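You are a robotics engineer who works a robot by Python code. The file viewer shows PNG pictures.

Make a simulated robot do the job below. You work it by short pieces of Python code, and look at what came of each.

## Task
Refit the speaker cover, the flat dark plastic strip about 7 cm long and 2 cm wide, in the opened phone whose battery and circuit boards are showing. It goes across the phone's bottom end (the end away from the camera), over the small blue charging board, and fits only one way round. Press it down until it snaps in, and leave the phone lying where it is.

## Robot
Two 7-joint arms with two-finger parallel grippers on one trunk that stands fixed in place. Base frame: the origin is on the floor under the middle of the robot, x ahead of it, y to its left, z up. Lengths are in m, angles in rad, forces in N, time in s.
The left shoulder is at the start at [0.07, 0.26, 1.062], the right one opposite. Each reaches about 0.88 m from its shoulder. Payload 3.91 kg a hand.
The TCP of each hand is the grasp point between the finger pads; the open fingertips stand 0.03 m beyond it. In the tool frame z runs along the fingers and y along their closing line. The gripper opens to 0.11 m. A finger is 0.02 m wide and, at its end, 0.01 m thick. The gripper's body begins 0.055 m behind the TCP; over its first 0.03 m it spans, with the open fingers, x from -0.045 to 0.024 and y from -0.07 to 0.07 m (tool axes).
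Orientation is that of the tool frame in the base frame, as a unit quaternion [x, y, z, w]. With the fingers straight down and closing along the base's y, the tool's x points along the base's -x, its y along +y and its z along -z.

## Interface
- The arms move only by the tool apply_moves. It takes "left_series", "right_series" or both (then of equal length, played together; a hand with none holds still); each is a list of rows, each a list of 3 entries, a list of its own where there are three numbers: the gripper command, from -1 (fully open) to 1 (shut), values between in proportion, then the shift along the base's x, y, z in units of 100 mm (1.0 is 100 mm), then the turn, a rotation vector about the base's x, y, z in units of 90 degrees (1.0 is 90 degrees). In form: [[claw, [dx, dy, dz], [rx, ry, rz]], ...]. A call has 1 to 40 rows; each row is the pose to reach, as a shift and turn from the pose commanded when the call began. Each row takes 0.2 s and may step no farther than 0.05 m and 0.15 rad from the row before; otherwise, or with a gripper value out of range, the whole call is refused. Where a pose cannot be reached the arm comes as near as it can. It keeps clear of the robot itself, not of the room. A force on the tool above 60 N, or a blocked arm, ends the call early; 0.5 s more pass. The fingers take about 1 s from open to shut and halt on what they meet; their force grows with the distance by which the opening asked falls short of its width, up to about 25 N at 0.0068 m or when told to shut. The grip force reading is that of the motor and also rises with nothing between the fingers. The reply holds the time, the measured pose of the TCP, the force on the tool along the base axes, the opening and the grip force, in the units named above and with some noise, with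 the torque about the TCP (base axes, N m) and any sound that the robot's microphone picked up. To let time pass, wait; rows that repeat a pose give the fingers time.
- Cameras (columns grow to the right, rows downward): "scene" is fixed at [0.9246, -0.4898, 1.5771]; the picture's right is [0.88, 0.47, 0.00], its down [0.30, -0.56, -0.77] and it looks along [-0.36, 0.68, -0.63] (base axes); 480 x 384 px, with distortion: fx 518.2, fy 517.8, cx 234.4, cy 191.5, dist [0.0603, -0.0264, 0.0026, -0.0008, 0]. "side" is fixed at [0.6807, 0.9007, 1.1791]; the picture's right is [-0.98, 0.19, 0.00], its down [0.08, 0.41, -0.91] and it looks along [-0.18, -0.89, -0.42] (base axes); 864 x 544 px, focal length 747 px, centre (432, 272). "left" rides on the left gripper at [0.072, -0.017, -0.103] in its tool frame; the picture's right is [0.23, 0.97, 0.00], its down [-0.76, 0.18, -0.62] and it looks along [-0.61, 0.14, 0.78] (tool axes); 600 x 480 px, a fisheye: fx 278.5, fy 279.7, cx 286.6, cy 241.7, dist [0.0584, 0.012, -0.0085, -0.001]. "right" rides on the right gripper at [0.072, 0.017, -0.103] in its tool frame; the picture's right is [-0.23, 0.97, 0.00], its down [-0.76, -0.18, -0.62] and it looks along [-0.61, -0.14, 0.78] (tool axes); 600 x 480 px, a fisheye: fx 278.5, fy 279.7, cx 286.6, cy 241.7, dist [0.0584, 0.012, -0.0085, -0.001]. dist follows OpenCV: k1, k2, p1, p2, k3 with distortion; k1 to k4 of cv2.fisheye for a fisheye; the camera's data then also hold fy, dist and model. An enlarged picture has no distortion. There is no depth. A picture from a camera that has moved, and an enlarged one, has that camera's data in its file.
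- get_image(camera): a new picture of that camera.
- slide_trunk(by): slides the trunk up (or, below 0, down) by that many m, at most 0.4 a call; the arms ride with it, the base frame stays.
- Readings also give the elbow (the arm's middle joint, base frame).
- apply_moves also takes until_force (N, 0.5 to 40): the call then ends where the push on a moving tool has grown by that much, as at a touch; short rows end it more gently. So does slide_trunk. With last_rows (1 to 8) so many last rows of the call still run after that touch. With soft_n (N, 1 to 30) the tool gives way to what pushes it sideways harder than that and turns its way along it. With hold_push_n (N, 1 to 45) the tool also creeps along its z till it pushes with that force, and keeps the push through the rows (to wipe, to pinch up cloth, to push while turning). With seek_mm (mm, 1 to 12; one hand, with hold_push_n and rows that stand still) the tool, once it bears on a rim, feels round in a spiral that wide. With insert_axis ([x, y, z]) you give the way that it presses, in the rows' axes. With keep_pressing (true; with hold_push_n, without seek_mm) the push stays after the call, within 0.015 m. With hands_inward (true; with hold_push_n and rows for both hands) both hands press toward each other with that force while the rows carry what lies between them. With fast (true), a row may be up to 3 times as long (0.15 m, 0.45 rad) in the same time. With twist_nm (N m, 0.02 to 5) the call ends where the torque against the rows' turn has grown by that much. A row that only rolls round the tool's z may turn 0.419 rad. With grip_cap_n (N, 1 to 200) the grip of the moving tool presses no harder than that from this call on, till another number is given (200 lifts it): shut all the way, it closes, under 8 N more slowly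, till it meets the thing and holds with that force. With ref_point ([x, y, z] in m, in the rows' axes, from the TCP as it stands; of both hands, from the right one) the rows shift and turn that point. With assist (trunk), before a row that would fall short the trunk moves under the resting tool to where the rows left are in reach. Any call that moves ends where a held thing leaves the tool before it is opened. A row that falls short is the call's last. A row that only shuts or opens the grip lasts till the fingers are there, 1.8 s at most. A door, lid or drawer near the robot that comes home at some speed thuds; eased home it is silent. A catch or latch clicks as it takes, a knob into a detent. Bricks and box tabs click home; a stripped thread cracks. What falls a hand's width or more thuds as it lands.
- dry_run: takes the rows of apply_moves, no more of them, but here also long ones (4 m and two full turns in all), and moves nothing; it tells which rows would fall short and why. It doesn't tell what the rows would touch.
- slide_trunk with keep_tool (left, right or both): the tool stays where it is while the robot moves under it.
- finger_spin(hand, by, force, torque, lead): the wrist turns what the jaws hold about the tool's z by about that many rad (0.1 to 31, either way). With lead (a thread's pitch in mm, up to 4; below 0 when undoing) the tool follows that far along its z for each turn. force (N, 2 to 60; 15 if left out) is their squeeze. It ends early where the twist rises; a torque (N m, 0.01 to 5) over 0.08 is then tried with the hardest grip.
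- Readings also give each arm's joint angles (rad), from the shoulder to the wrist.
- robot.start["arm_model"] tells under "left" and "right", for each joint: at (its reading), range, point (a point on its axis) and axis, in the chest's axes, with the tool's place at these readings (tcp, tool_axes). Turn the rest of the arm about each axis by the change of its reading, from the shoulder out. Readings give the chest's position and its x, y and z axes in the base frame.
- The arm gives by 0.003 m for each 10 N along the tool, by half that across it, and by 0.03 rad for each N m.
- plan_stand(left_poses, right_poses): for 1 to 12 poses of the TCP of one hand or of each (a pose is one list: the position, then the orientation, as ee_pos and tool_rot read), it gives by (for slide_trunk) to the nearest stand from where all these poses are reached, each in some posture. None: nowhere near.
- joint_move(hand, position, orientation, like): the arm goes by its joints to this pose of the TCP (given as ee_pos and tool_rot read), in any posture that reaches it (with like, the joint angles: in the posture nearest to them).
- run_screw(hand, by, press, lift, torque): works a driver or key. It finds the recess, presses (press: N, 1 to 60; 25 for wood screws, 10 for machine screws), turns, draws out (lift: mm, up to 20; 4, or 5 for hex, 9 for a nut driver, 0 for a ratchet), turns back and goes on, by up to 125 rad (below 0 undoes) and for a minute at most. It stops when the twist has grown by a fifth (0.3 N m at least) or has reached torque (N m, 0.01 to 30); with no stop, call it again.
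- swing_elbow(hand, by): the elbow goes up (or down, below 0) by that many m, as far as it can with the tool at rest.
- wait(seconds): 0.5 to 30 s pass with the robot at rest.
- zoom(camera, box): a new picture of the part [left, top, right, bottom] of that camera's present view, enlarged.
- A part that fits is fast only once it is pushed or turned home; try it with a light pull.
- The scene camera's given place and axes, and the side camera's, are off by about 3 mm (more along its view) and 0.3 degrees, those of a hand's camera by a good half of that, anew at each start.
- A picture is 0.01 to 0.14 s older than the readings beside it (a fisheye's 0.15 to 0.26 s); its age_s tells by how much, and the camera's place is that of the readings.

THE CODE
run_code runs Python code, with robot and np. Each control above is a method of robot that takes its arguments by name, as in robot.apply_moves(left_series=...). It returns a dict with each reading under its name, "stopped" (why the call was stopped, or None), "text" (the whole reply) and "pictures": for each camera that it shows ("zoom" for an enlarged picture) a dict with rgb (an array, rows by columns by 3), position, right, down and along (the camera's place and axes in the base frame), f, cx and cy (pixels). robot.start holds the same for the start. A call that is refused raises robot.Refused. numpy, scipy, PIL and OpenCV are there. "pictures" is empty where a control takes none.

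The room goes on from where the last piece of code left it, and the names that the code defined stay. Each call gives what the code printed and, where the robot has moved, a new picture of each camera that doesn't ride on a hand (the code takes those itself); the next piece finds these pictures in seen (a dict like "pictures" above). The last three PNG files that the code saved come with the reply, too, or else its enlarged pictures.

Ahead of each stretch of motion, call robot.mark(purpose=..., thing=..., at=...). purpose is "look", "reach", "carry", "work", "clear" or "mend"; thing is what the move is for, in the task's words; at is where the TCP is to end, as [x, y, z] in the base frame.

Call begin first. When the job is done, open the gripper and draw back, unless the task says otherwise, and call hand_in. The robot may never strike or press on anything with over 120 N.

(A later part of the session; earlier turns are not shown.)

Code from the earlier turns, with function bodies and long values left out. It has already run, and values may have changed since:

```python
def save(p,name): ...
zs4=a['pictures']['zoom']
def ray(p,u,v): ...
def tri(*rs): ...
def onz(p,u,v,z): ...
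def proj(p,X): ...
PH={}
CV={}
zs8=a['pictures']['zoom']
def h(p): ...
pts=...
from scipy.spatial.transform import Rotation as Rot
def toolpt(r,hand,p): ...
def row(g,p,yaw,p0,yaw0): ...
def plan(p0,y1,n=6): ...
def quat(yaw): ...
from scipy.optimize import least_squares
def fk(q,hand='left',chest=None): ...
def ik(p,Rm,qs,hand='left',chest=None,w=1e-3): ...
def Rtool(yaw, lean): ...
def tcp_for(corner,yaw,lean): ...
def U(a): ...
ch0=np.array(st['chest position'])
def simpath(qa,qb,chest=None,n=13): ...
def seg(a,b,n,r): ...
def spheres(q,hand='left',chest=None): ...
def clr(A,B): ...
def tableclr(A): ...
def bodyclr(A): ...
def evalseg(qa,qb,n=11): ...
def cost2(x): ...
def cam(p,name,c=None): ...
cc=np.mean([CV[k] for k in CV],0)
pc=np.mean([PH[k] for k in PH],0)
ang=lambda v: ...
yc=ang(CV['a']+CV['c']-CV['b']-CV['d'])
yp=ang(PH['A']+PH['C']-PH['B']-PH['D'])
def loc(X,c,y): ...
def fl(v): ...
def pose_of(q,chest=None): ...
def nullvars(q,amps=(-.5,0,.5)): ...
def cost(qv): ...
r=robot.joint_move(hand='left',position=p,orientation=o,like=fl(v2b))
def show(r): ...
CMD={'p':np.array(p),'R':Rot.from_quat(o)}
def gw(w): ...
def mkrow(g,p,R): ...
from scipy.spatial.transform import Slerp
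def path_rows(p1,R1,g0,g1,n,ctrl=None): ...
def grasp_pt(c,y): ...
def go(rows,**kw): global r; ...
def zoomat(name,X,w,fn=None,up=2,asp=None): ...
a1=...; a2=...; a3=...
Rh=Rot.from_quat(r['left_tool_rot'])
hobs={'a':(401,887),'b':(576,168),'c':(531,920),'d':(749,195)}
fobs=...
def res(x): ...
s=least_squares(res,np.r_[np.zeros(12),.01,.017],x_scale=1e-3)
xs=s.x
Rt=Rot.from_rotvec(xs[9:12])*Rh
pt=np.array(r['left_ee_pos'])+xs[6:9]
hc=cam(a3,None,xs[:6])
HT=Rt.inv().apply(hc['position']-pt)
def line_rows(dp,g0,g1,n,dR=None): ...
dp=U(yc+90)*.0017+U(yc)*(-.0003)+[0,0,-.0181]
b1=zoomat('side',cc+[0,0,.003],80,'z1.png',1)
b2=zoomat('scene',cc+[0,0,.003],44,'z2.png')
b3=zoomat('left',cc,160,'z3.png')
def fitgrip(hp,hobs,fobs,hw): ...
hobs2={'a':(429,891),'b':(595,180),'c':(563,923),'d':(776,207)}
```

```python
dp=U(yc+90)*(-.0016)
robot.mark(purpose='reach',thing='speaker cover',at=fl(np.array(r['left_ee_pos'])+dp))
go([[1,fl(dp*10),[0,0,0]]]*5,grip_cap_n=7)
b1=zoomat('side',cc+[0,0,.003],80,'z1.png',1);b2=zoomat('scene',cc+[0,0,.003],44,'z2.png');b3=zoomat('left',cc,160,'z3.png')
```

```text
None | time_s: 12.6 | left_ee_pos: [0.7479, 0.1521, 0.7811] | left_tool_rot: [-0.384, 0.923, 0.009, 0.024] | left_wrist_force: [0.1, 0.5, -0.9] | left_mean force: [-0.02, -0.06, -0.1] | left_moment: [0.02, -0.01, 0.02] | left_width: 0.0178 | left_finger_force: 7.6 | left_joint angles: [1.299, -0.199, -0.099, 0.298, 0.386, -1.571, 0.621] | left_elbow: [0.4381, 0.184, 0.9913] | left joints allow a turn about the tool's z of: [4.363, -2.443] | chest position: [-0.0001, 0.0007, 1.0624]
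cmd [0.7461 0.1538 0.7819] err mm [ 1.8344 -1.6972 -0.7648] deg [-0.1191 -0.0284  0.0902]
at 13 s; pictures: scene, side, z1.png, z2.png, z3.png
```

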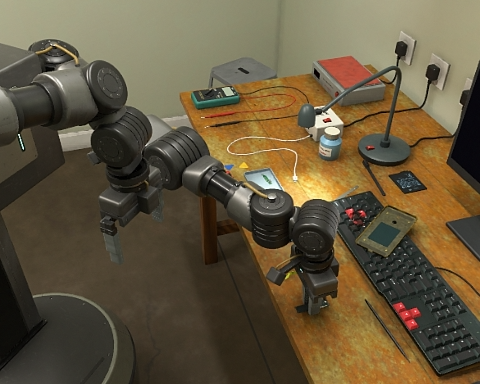

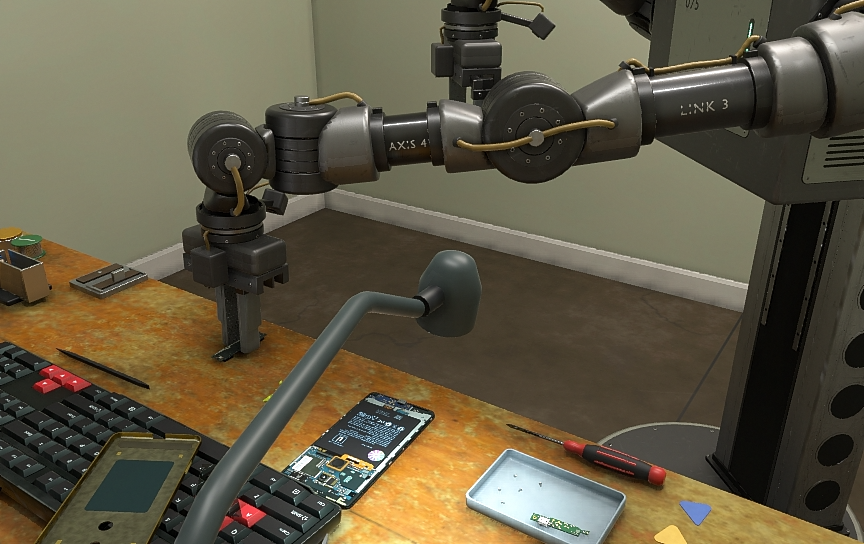

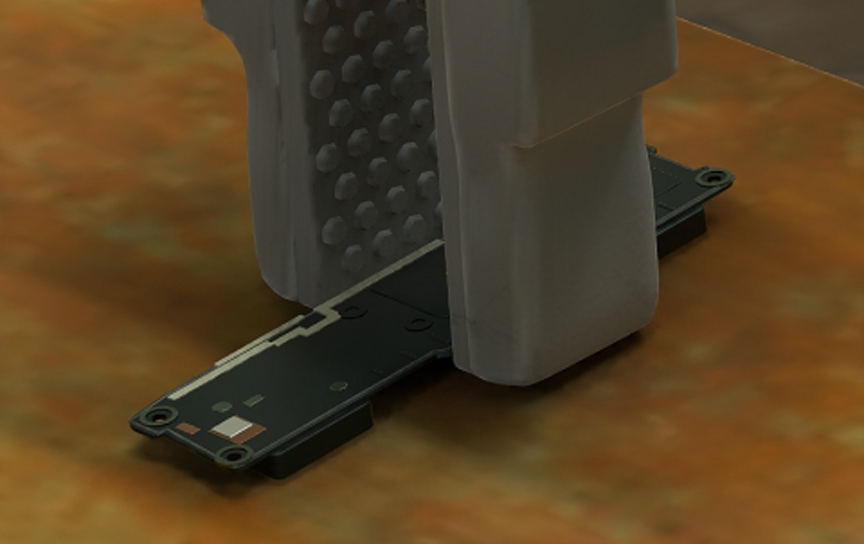

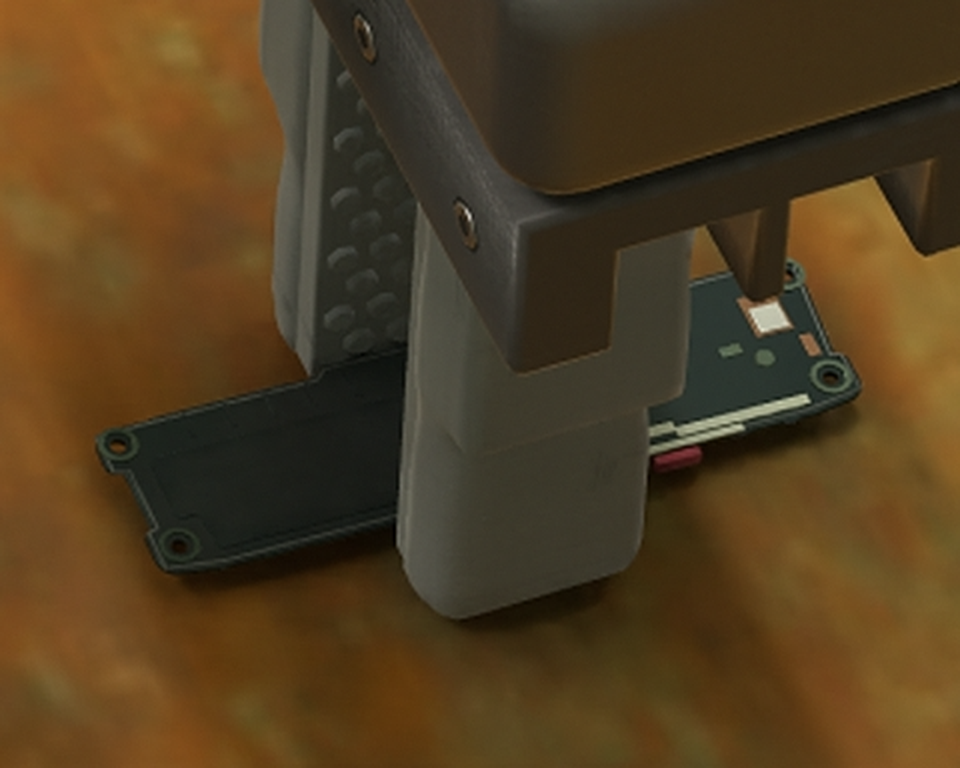

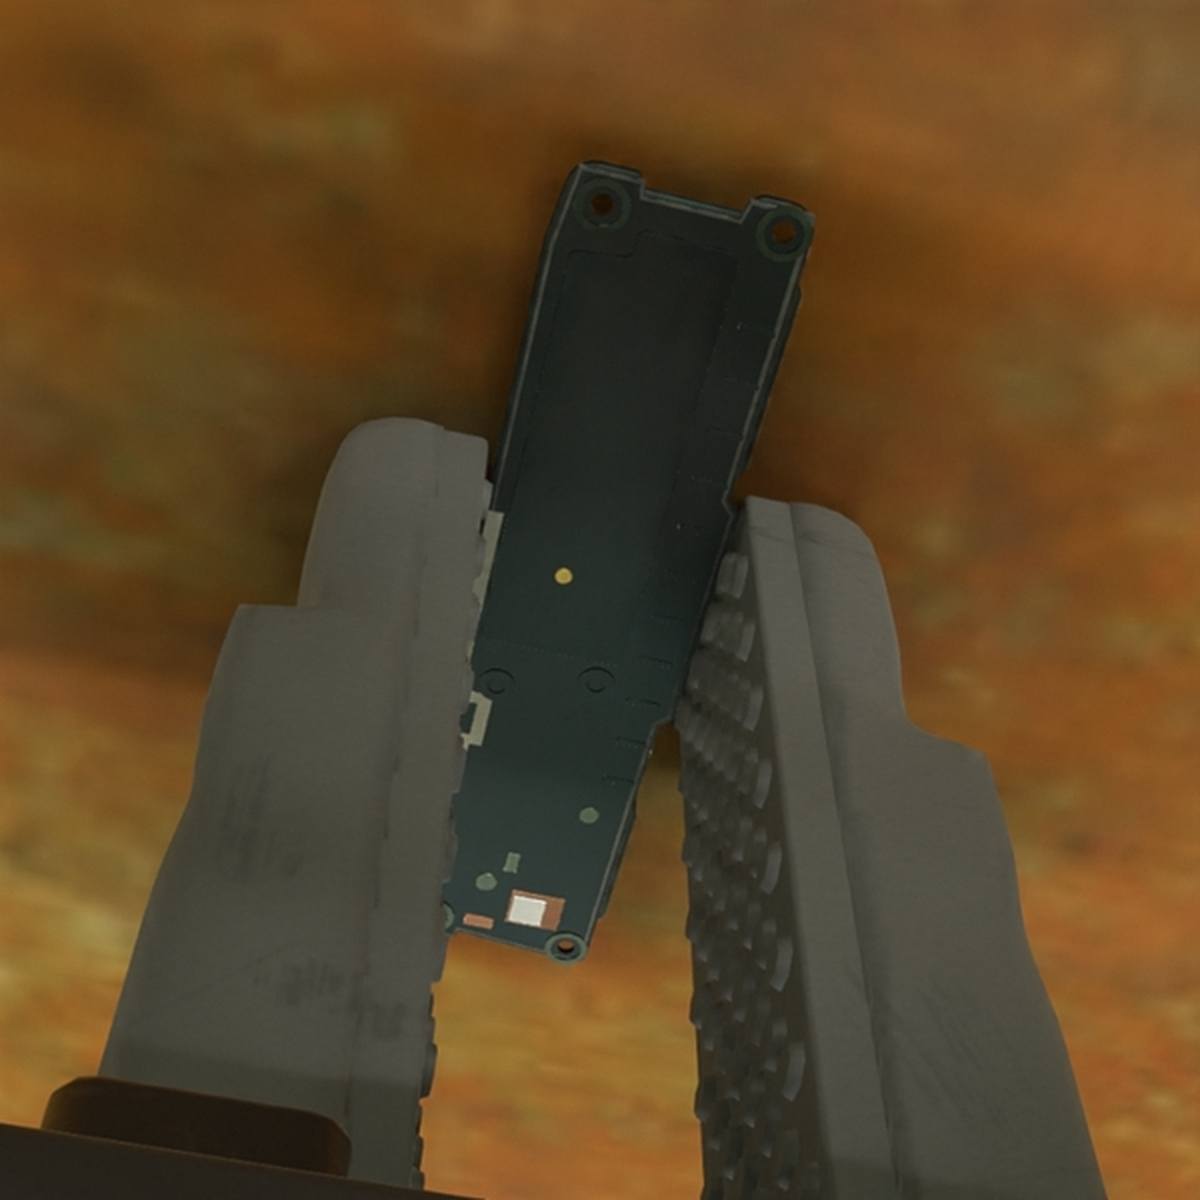

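```python
grip_pic=b3;grip_side=b1;grip_scene=b2;r_grip=r
qn=np.array(r['left_joint angles'])
for dz in (0.14,0.17,0.2,0.23,0.26):
    q=qn.copy();q[3]=0.6;print('dz',dz)
    ch=ch0+[0,0,dz]
    for t in np.linspace(0,1,9)[1:]:
        y=yc+(yp-yc)*t
        q,e,er=ik(tcp_for(grasp_pt(cc+(pc-cc)*t,y)+[0,0,dz*(1-t*t)],y,3),Rtool(y,3).as_matrix(),q*[1,1,1,1,.5,1,1],chest=ch,w=1e-3)
    print('  ',q.round(2),round(e*1000,1),round(er,3),fk(q,chest=ch)[2][3].round(3))
    for up in (0.012,0.06):
        q,e,er=ik(tcp_for(grasp_pt(pc,y)+[0,0,up],y,0),Rtool(y,0).as_matrix(),q,chest=ch,w=1e-3);print('  up',up,q.round(2),round(e*1000,1),round(er,3))
```

```text
dz 0.14
   [ 0.54 -0.    0.22  1.41 -0.23 -1.91 -0.69] 0.0 0.0 [0.289 0.265 0.892]
  up 0.012 [ 0.56  0.01  0.18  1.4  -0.23 -1.97 -0.66] 0.0 0.0
  up 0.06 [ 0.58  0.05  0.08  1.49 -0.   -2.   -0.8 ] 14.6 0.071
dz 0.17
   [ 0.52  0.01  0.22  1.34 -0.25 -1.83 -0.66] 0.0 0.0 [0.283 0.268 0.918]
  up 0.012 [ 0.54  0.02  0.18  1.33 -0.25 -1.88 -0.63] 0.0 0.0
  up 0.06 [ 0.57  0.05  0.08  1.44 -0.   -2.   -0.79] 2.3 0.01
dz 0.2
   [ 0.5   0.02  0.21  1.27 -0.27 -1.74 -0.64] 0.0 0.0 [0.278 0.272 0.945]
  up 0.012 [ 0.53  0.03  0.17  1.26 -0.26 -1.79 -0.61] 0.0 0.0
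  up 0.06 [ 0.56  0.01  0.19  1.37 -0.26 -1.93 -0.63] 0.0 0.0
dz 0.23
   [ 0.5   0.04  0.19  1.18 -0.28 -1.64 -0.62] 0.0 0.0 [0.276 0.278 0.974]
  up 0.012 [ 0.52  0.05  0.15  1.17 -0.27 -1.7  -0.59] 0.0 0.0
  up 0.06 [ 0.54  0.02  0.18  1.3  -0.27 -1.85 -0.61] 0.0 0.0
dz 0.26
   [ 0.5   0.05  0.16  1.07 -0.28 -1.54 -0.6 ] 0.0 0.0 [0.277 0.284 1.005]
  up 0.012 [ 0.52  0.06  0.12  1.07 -0.27 -1.6  -0.57] 0.0 0.0
  up 0.06 [ 0.53  0.04  0.16  1.22 -0.28 -1.76 -0.59] 0.0 0.0
at 13 s; pictures: none, as the robot has not moved
```

```python
dR=Rot.from_euler('z',yp-yc,degrees=True)
cmd_grip=dict(CMD)
# hover: the cover's top about 11 mm above the boss tops
hp=pc+[0,0,.012]+dR.apply(CMD['p']-cc);Rp=dR*CMD['R']
robot.mark(purpose='carry',thing='speaker cover',at=fl(hp))
r=robot.slide_trunk(by=0.19);show(r)
CMD['p']=CMD['p']+[0,0,.19]
print((np.array(r['left_ee_pos'])-CMD['p'])*1000)
rows=path_rows(hp,Rp,1,1,15,ctrl=[hp[0]+.03,hp[1]-.03,0.89])
d=robot.dry_run(left_series=rows+[mkrow(1,hp-[0,0,.012],Rp)]);print(d['text'])
if 'every row' in d['text'] and r['stopped'] is None and r['left_width']>.016 and abs(r['left_ee_pos'][2]-CMD['p'][2])<.003:
    go(rows)
    b1=zoomat('side',pc+[0,0,.005],100,'z1.png',1.4);b2=zoomat('scene',pc+[0,0,.005],44,'z2.png');b3=zoomat('left',pc+[0,0,.005],160,'z3.png')
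```

```text
None | time_s: 15.5 | left_ee_pos: [0.7466, 0.1526, 0.9715] | left_tool_rot: [-0.383, 0.923, 0.01, 0.024] | left_wrist_force: [-0.4, 0.7, 0.7] | left_moment: [-0.03, 0.0, 0.0] | left_width: 0.0175 | left_finger_force: 7.5 | left_joint angles: [1.297, -0.197, -0.101, 0.298, 0.382, -1.573, 0.625] | left_elbow: [0.4342, 0.1847, 1.1825] | chest position: [0.0002, -0.0006, 1.2523]
[ 0.5344 -1.1972 -0.3648]
left hand would fall short: row 9, 10, 11, 12, 13, 14, 15, 16 (row 9: the arm would meet the robot's body; short by 0.019 m and 0.105 rad; another posture of the arm reaches the last pose; with assist the robot looks for a place from which the rows are in reach)
at 16 s; pictures: scene, side
```

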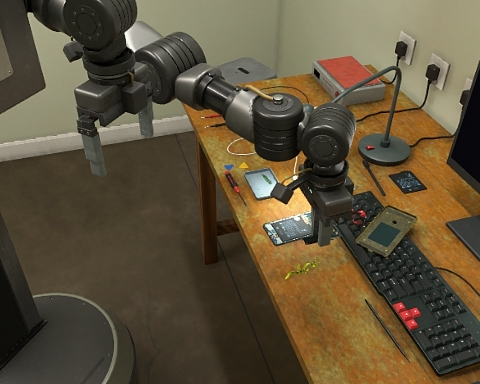

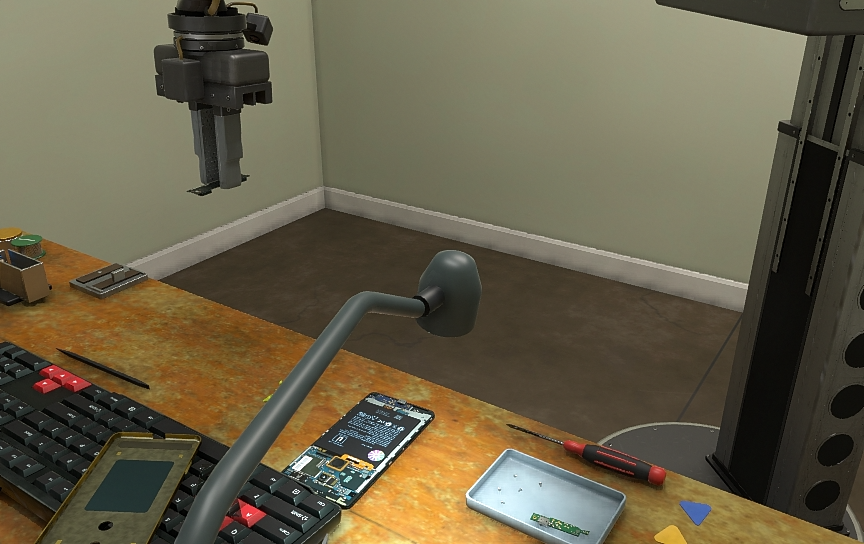

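```python
def path2(p1,R1,n,ctrl,r0=0,r1=1,g=1):
    sl=Slerp([0,1],Rot.concatenate([CMD['R'],R1]));pa=CMD['p'];ctrl=np.array(ctrl);rows=[]
    for t in np.linspace(0,1,n+1)[1:]:
        s=0.5*t+0.5*(3*t*t-2*t**3)
        rows.append(mkrow(g,(1-s)**2*pa+2*s*(1-s)*ctrl+s*s*np.array(p1),sl(float(np.clip((t-r0)/(r1-r0),0,1)))))
    return rows
mid=(CMD['p']+hp)/2
opts={'straight':path2(hp,Rp,15,mid),'low':path2(hp,Rp,15,mid+[.02,-.02,-.05]),'low early':path2(hp,Rp,18,mid+[.02,-.02,-.04],0,.6),'low late':path2(hp,Rp,18,mid+[.02,-.02,-.06],.4,1)}
for k,rows in opts.items():
    print(k,robot.dry_run(left_series=rows+[mkrow(1,hp-[0,0,.012],Rp)])['text'])
u1=zoomat('side',cc+[0,0,.192],90,'z1.png',1.3)
```

```text
straight every row is in reach
low every row is in reach
low early every row is in reach
low late every row is in reach
at 16 s; pictures: scene, side, z1.png
```

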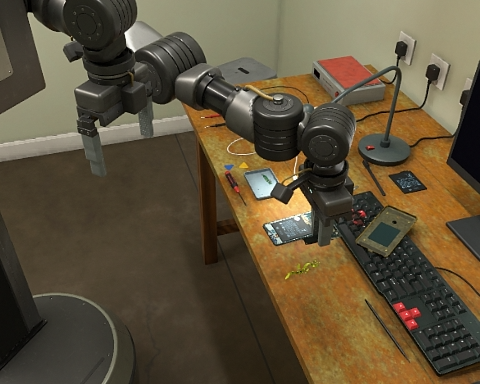

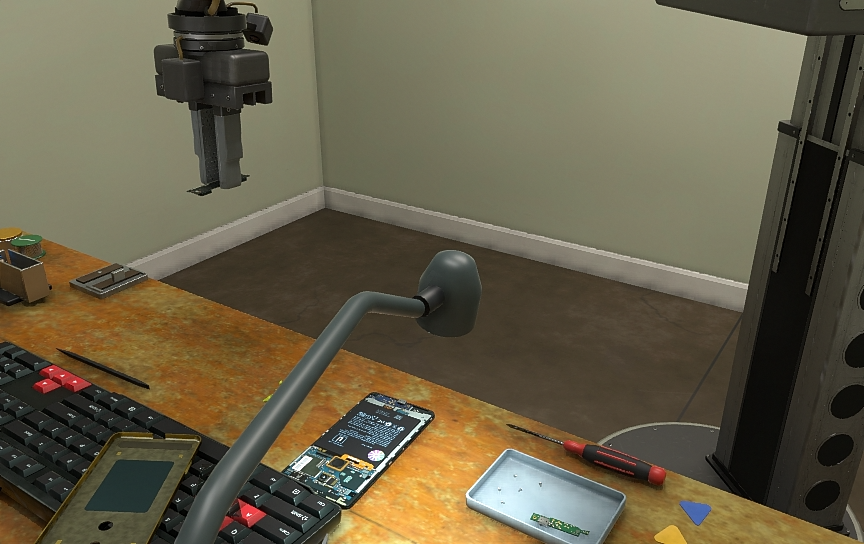

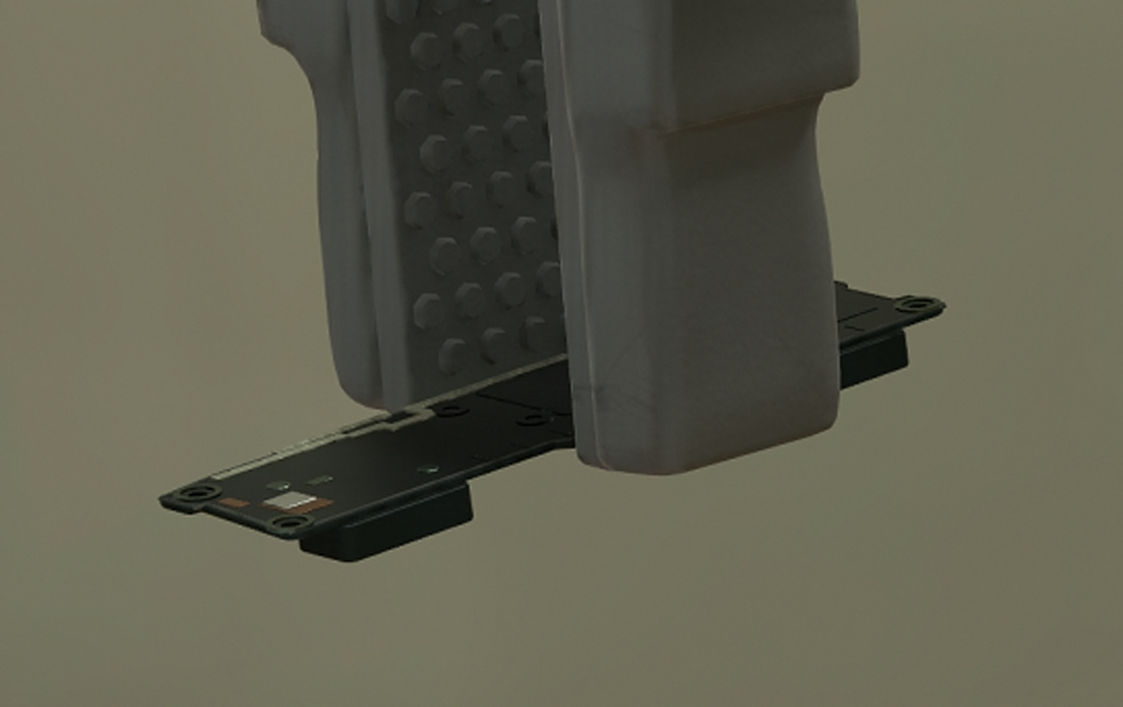

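```python
rows=path2(hp,Rp,15,mid+[.005,-.005,-.015],0,.9)
d=robot.dry_run(left_series=rows);print(d['text'])
if 'every row' in d['text']:
    robot.mark(purpose='carry',thing='speaker cover',at=fl(hp))
    go(rows)
    b1=zoomat('side',pc+[0,0,.005],100,'z1.png',1.5);b2=zoomat('scene',pc+[0,0,.005],44,'z2.png');b3=zoomat('left',pc+[0,0,.005],160,'z3.png')
```

```text
every row is in reach
None | time_s: 19.8 | left_ee_pos: [0.5909, 0.3074, 0.7929] | left_tool_rot: [0.344, 0.938, -0.009, 0.025] | left_wrist_force: [0.4, -0.4, -0.3] | left_moment: [0.03, 0.03, 0.02] | left_width: 0.0175 | left_finger_force: 7.0 | left_joint angles: [0.579, 0.086, -0.199, 1.194, 0.988, -1.82, -1.546] | left_elbow: [0.2999, 0.2898, 0.9485] | left joints allow a turn about the tool's z of: [3.316, -0.873] | chest position: [0.0008, 0.0015, 1.2516]
cmd [0.5903 0.3077 0.7953] err mm [ 0.5629 -0.2869 -2.3816] deg [-0.0165 -0.0474  0.1728]
at 20 s; pictures: scene, side, z1.png, z2.png, z3.png
```

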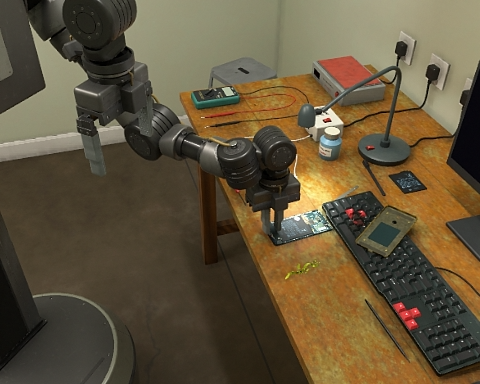

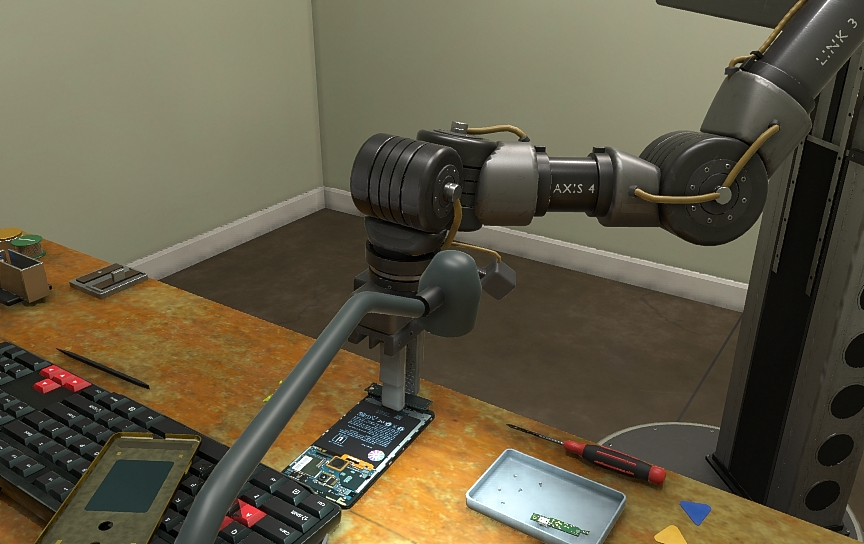

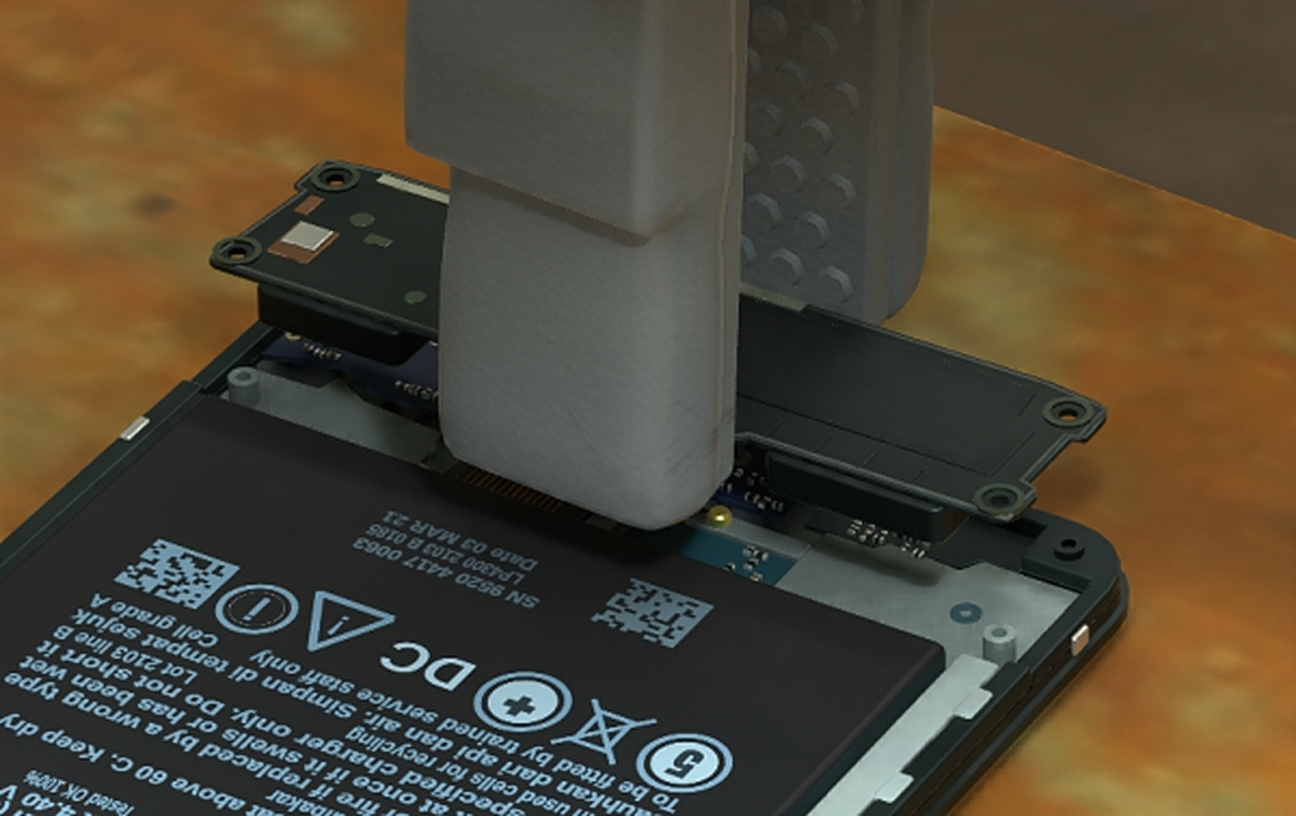

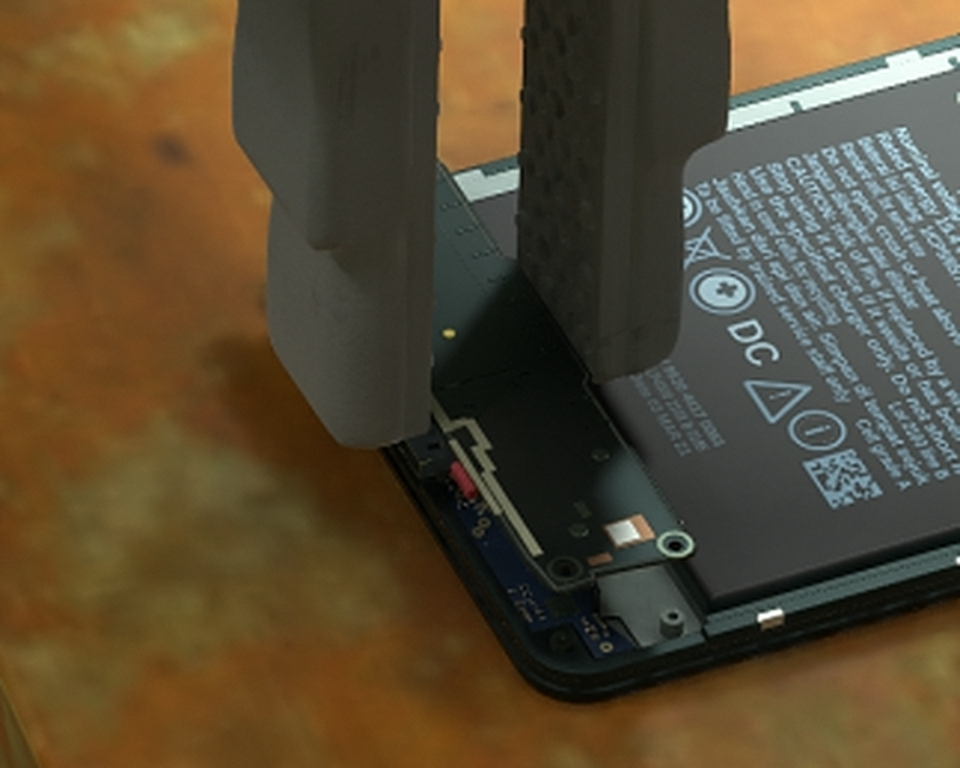

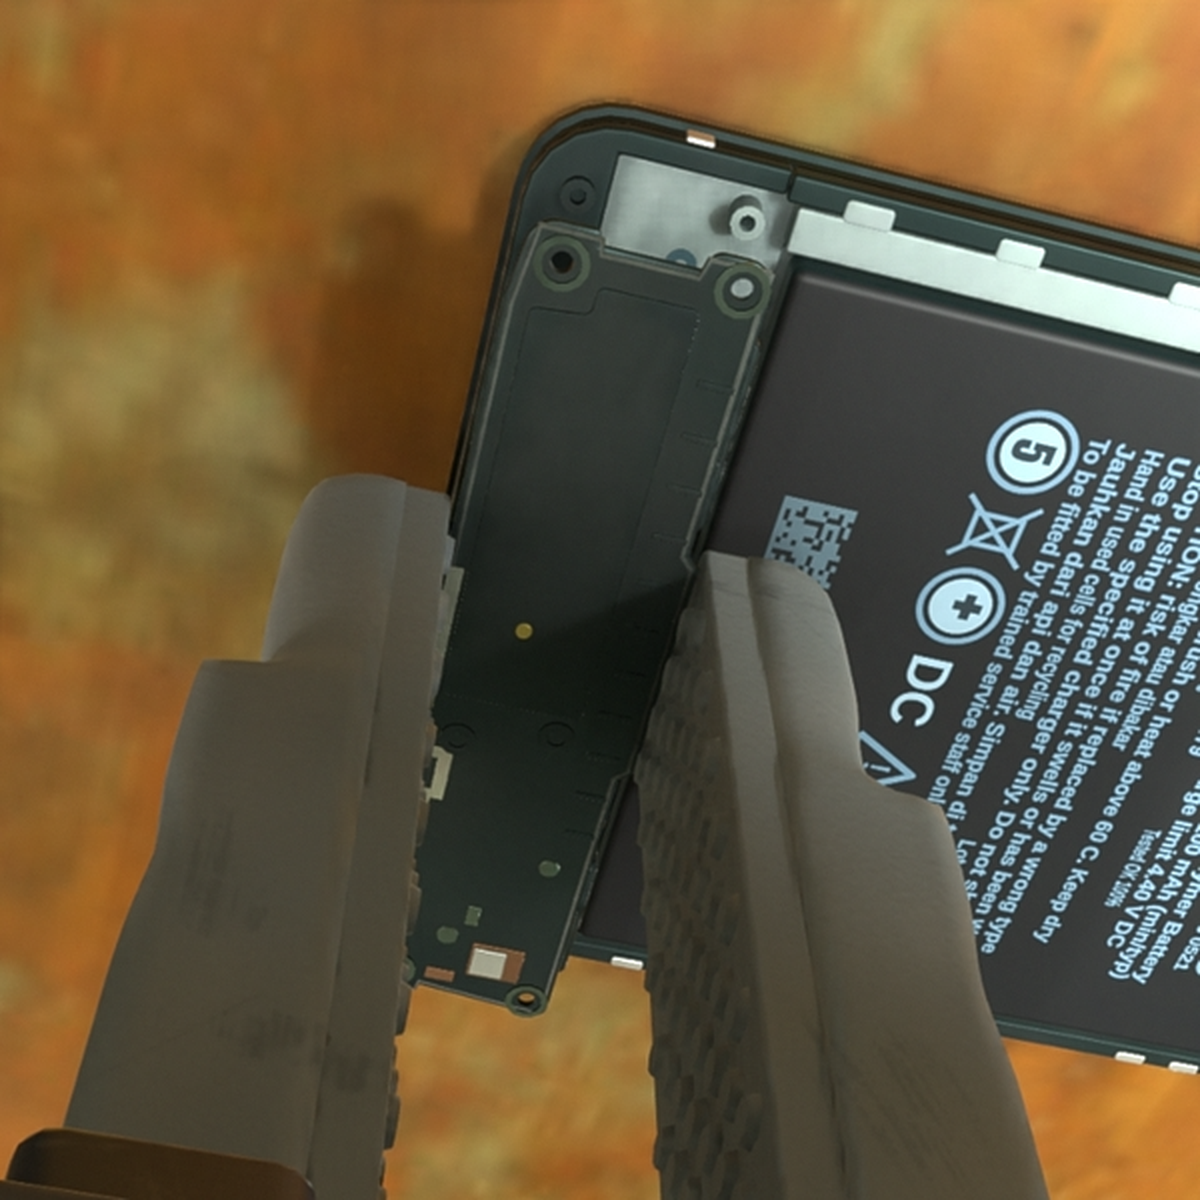

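```python
for k in ('five','plus','blue ring','QR1','QR2'): PH[k],e=tri(ray(cam(zs4,'side'),*pts[k][0]),ray(cam(zs8,'scene'),*h(pts[k][1])))
for k in PH:print(k,loc(PH[k],pc,yp).round(2))
CM={'a':[31.95,-5.95,0],'b':[-31.95,-5.95,0],'c':[32.95,5.95,0],'d':[-32.95,5.95,0],'gold':[-3.86,-2.25,0.0]}
CM={k:np.array(v)/1000 for k,v in CM.items()}
Rph=Rot.from_euler('z',yp,degrees=True)
PM=dict(PH)
for k in 'abcd':PM[k.upper()]=pc+Rph.apply(CM[k])
def un(uv,s): return ((uv[0]+.5)/s-.5,(uv[1]+.5)/s-.5)
def fitcover(views):
    n=len(views)
    def res(x):
        Rc=Rph*Rot.from_rotvec(x[3:6]);t=pc+Rph.apply(x[:3]);rr=[]
        for i,(p,s,ob) in enumerate(views):
            xi=x[6+6*i:12+6*i];c=cam(p,None,xi);hand=np.linalg.norm(p['position']-pc)<.3
            for k,uv in ob.items():
                X=t+Rc.apply(CM[k]) if k in CM else PM[k]
                o,d=ray(c,*un(uv,s));rr+=list(np.cross(X-o,d)/(.0001 if len(k)==1 else .00025))
            rr+=list(xi[:3]/(.003 if hand else .0003))+list(xi[3:]/(.005 if hand else .0003))
        return np.array(rr)
    s=least_squares(res,np.zeros(6+6*n),x_scale=1e-3);sd=np.sqrt(np.diag(np.linalg.inv(s.jac.T@s.jac)))
    print('cover offset mm (along, inward, up)',(s.x[:3]*1000).round(2),'+-',(sd[:3]*1000).round(2),'rot deg',np.degrees(s.x[3:6]).round(2),'+-',np.degrees(sd[3:6]).round(2),'max res',np.abs(s.fun).max().round(1))
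    return s.x
X=fitcover([(b1,1.5,{'C':(243,376),'B':(1069,543),'D':(999,632),'blue ring':(965,613),'plus':(521,704),'five':(685,762),'a':(336,177),'c':(236,249),'b':(1069,410),'d':(999,498)}),
(b2,2,{'A':(561,640),'C':(672,617),'plus':(722,291),'a':(565,569),'c':(675,544),'gold':(449,333)}),
(b3,2,{'B':(577,194),'D':(747,221),'five':(1034,452),'plus':(960,606),'b':(562,263),'d':(742,290),'c':(526,999),'gold':(524,631)})])
```

```text
A [31.92 -5.95  0.02]
B [-31.89  -6.07   0.06]
C [32.98  5.95 -0.04]
D [-33.     6.07  -0.04]
five [-22.03  31.72   1.29]
plus [-8.19 31.43  1.04]
blue ring [-28.11   2.48  -2.08]
QR1 [-10.57  17.67   1.32]
QR2 [22.65 30.51  1.5 ]
cover offset mm (along, inward, up) [ 0.43 -0.64 11.02] +- [0.06 0.06 0.08] rot deg [0.32 0.29 0.31] +- [0.47 0.11 0.09] max res 1.1
at 20 s; pictures: none, as the robot has not moved
```

```python
def corr_move(X,up,usetilt=(0,1,1)):
    cen=pc+Rph.apply(X[:3]);dRr=Rot.from_rotvec(Rph.apply(-X[3:6]*np.array(usetilt)))
    arm=CMD['R'].apply([0.002,0,-.028])   # from the cover's middle to the TCP
    return pc+[0,0,up]-cen+dRr.apply(arm)-arm,dRr
dp,dRr=corr_move(X,.0052);print(dp*1000)
robot.mark(purpose='carry',thing='speaker cover',at=fl(CMD['p']+dp))
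go(line_rows(dp,1,1,3,dRr),until_force=3)
def look3():
    global b1,b2,b3
    b1=zoomat('side',pc+[0,0,.005],100,'z1.png',1.5);b2=zoomat('scene',pc+[0,0,.005],44,'z2.png');b3=zoomat('left',pc+[0,0,.003],160,'z3.png')
look3()
```

```text
[-0.0102  0.8711 -5.8415]
None | time_s: 21.0 | left_ee_pos: [0.591, 0.3069, 0.788] | left_tool_rot: [0.347, 0.938, -0.008, 0.024] | left_wrist_force: [0.7, 0.5, -0.7] | left_moment: [-0.02, 0.06, -0.03] | left_width: 0.0175 | left_finger_force: 7.1 | left_joint angles: [0.578, 0.075, -0.18, 1.182, 0.977, -1.799, -1.559] | left_elbow: [0.3017, 0.2831, 0.9529] | left joints allow a turn about the tool's z of: [3.316, -1.047] | chest position: [0.0008, 0.0015, 1.2516]
cmd [0.5903 0.3086 0.7894] err mm [ 0.673 -1.658 -1.44 ] deg [0.3243 0.2338 0.1612]
at 21 s; pictures: scene, side, z1.png, z2.png, z3.png
```

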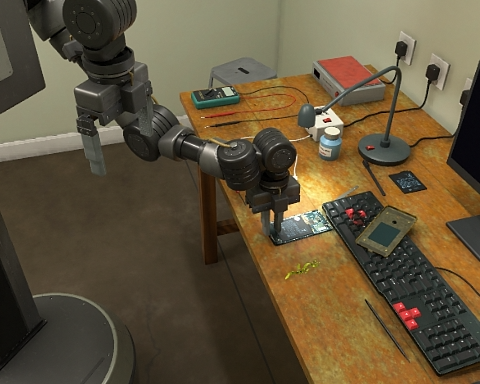

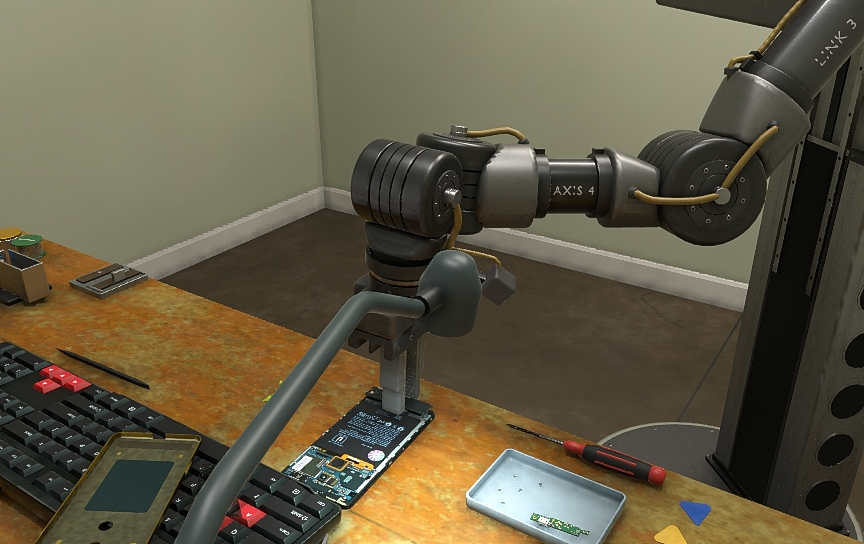

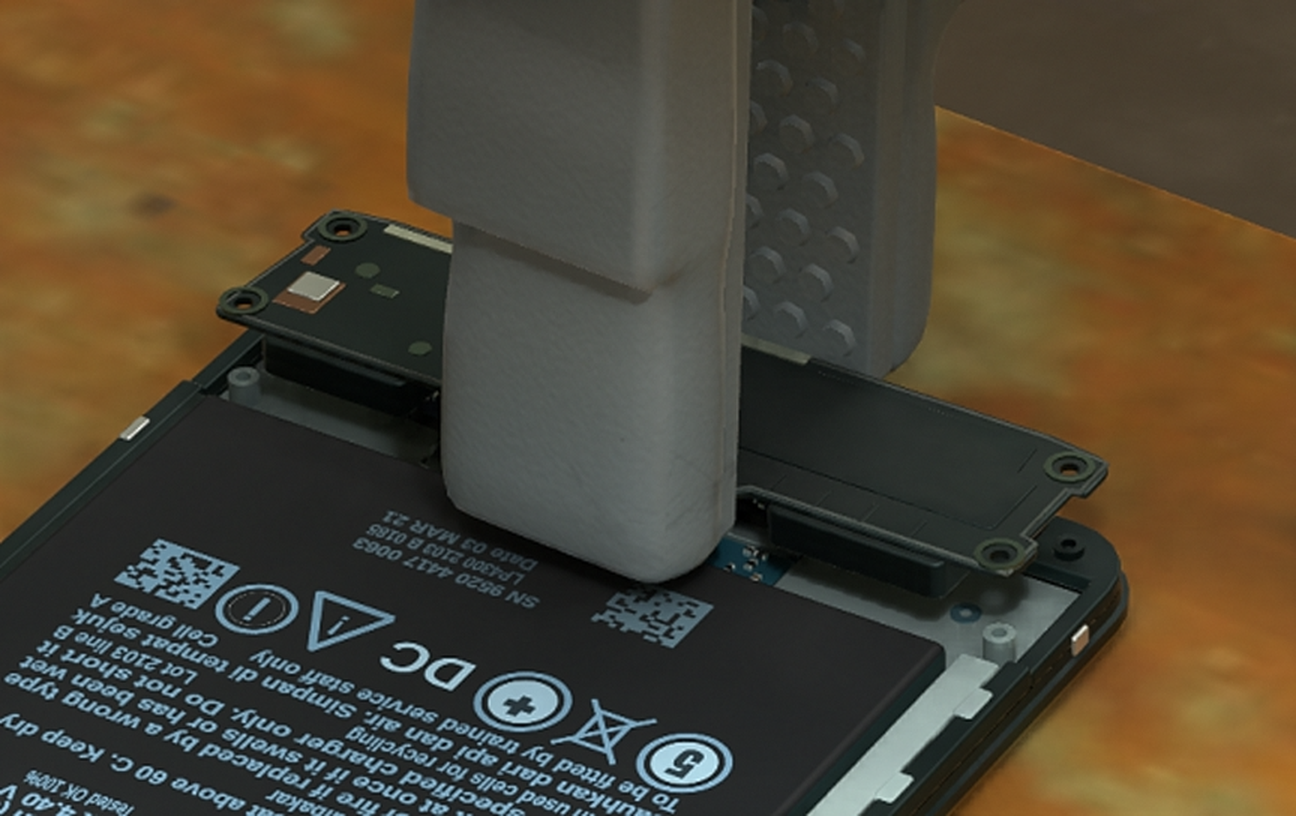

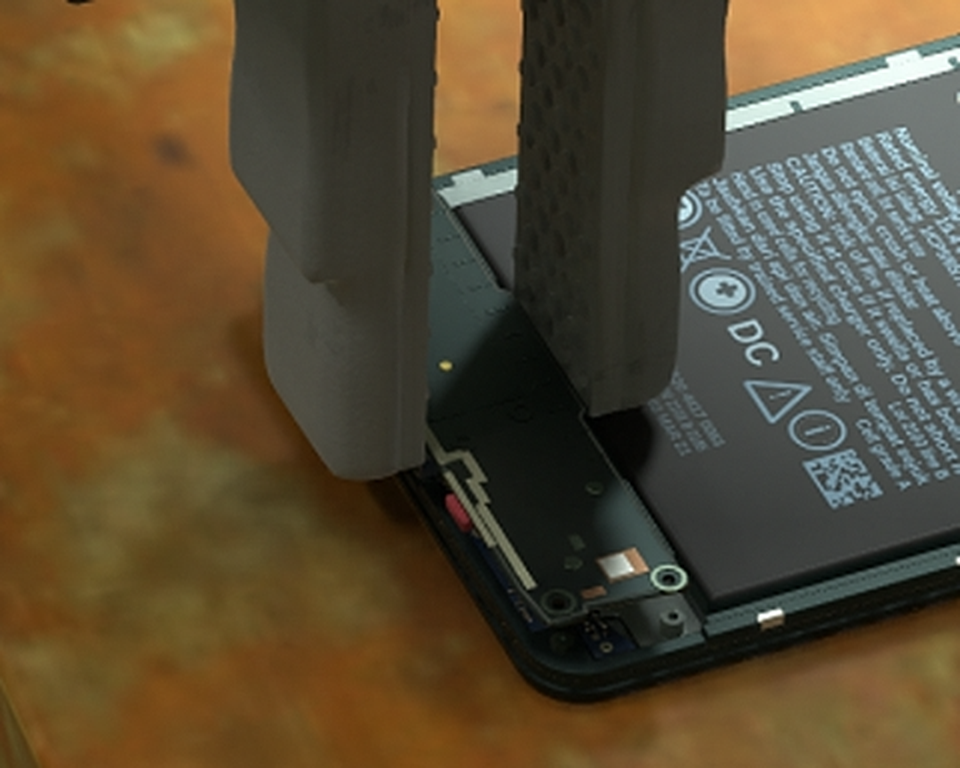

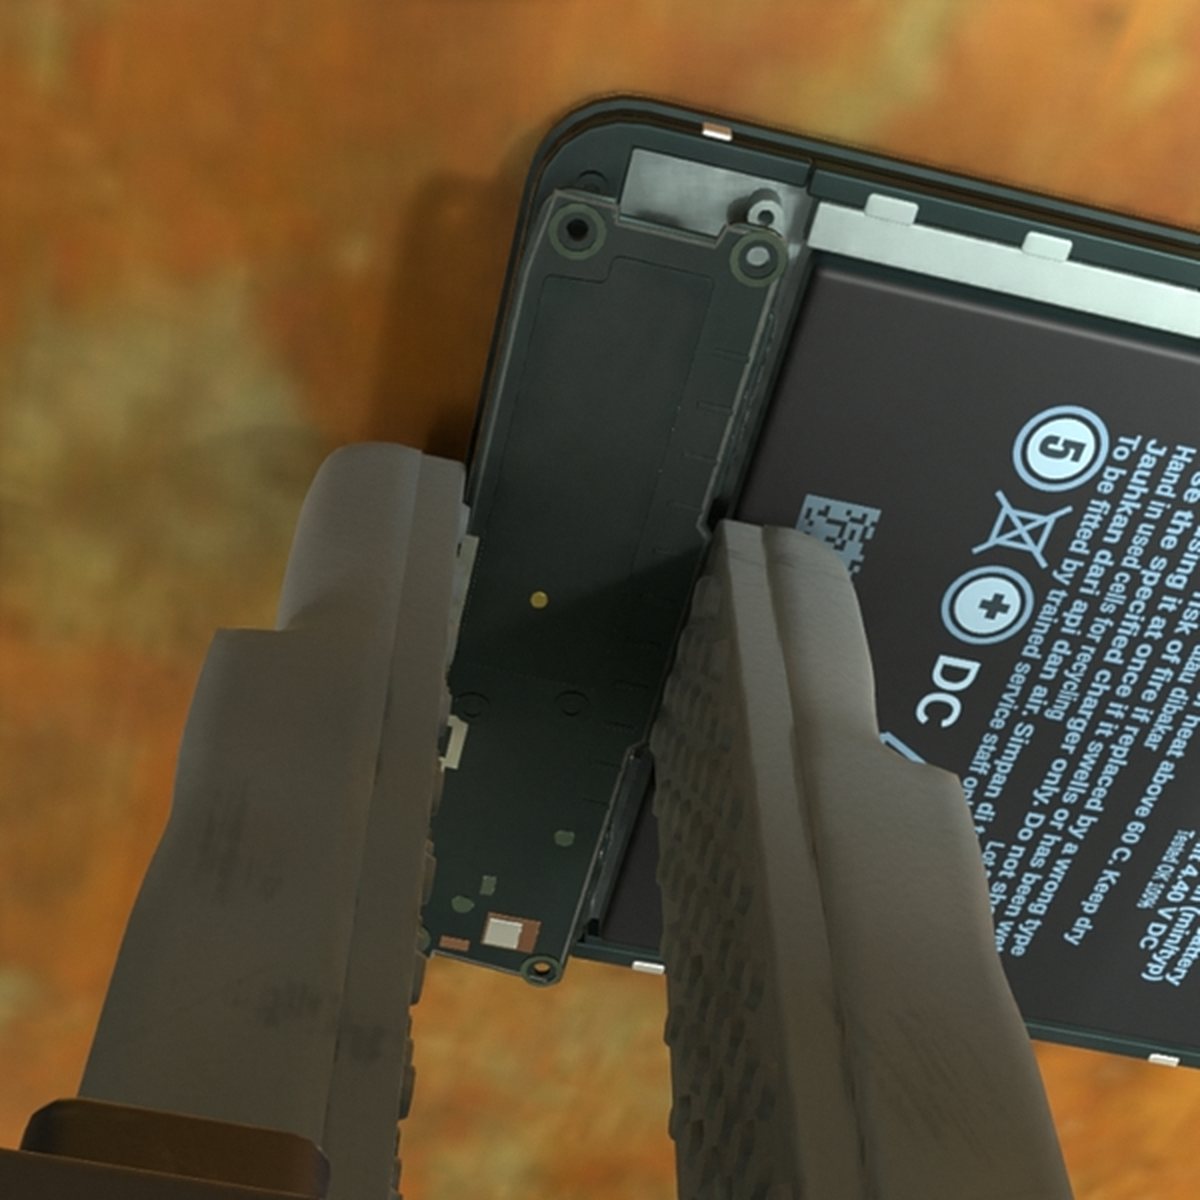

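```python
PS={'C':(243,376),'B':(1069,543),'D':(999,632),'blue ring':(965,613),'plus':(521,704),'five':(685,762)}
PC={'A':(561,640),'C':(672,617),'plus':(722,291)}
X=fitcover([(b1,1.5,{**PS,'a':(342,227),'c':(242,300),'b':(1070,465),'d':(1000,553)}),
(b2,2,{**PC,'a':(559,602),'c':(668,578),'gold':(446,366)}),
(b3,2,{'B':(591,186),'D':(765,215),'five':(1062,448),'plus':(987,605),'b':(577,230),'d':(758,257),'c':(541,967),'gold':(539,599)})])
```

```text
cover offset mm (along, inward, up) [ 0.35 -0.79  6.3 ] +- [0.06 0.06 0.08] rot deg [ 0.09  0.31 -0.11] +- [0.48 0.11 0.09] max res 1.3
at 21 s; pictures: none, as the robot has not moved
```

```python
dp,dRr=corr_move(X,.0044,(0,0,0));print(dp*1000)
robot.mark(purpose='carry',thing='speaker cover',at=fl(CMD['p']+dp))
go(line_rows(dp,1,1,2,dRr),until_force=3)
look3()
```

```text
[ 0.2498  0.8264 -1.8977]
None | time_s: 21.9 | left_ee_pos: [0.5897, 0.3074, 0.787] | left_tool_rot: [0.347, 0.938, -0.008, 0.024] | left_wrist_force: [1.1, -0.4, -0.6] | left_moment: [0.01, 0.03, 0.0] | left_width: 0.0175 | left_finger_force: 7.9 | left_joint angles: [0.574, 0.075, -0.171, 1.18, 0.974, -1.794, -1.562] | left_elbow: [0.3009, 0.2836, 0.9499] | left joints allow a turn about the tool's z of: [3.316, -1.222] | chest position: [0.0008, 0.0014, 1.2516]
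cmd [0.5906 0.3094 0.7875] err mm [-0.8768 -1.9844 -0.5424] deg [0.3243 0.2338 0.1612]
at 22 s; pictures: scene, side, z1.png, z2.png, z3.png
```

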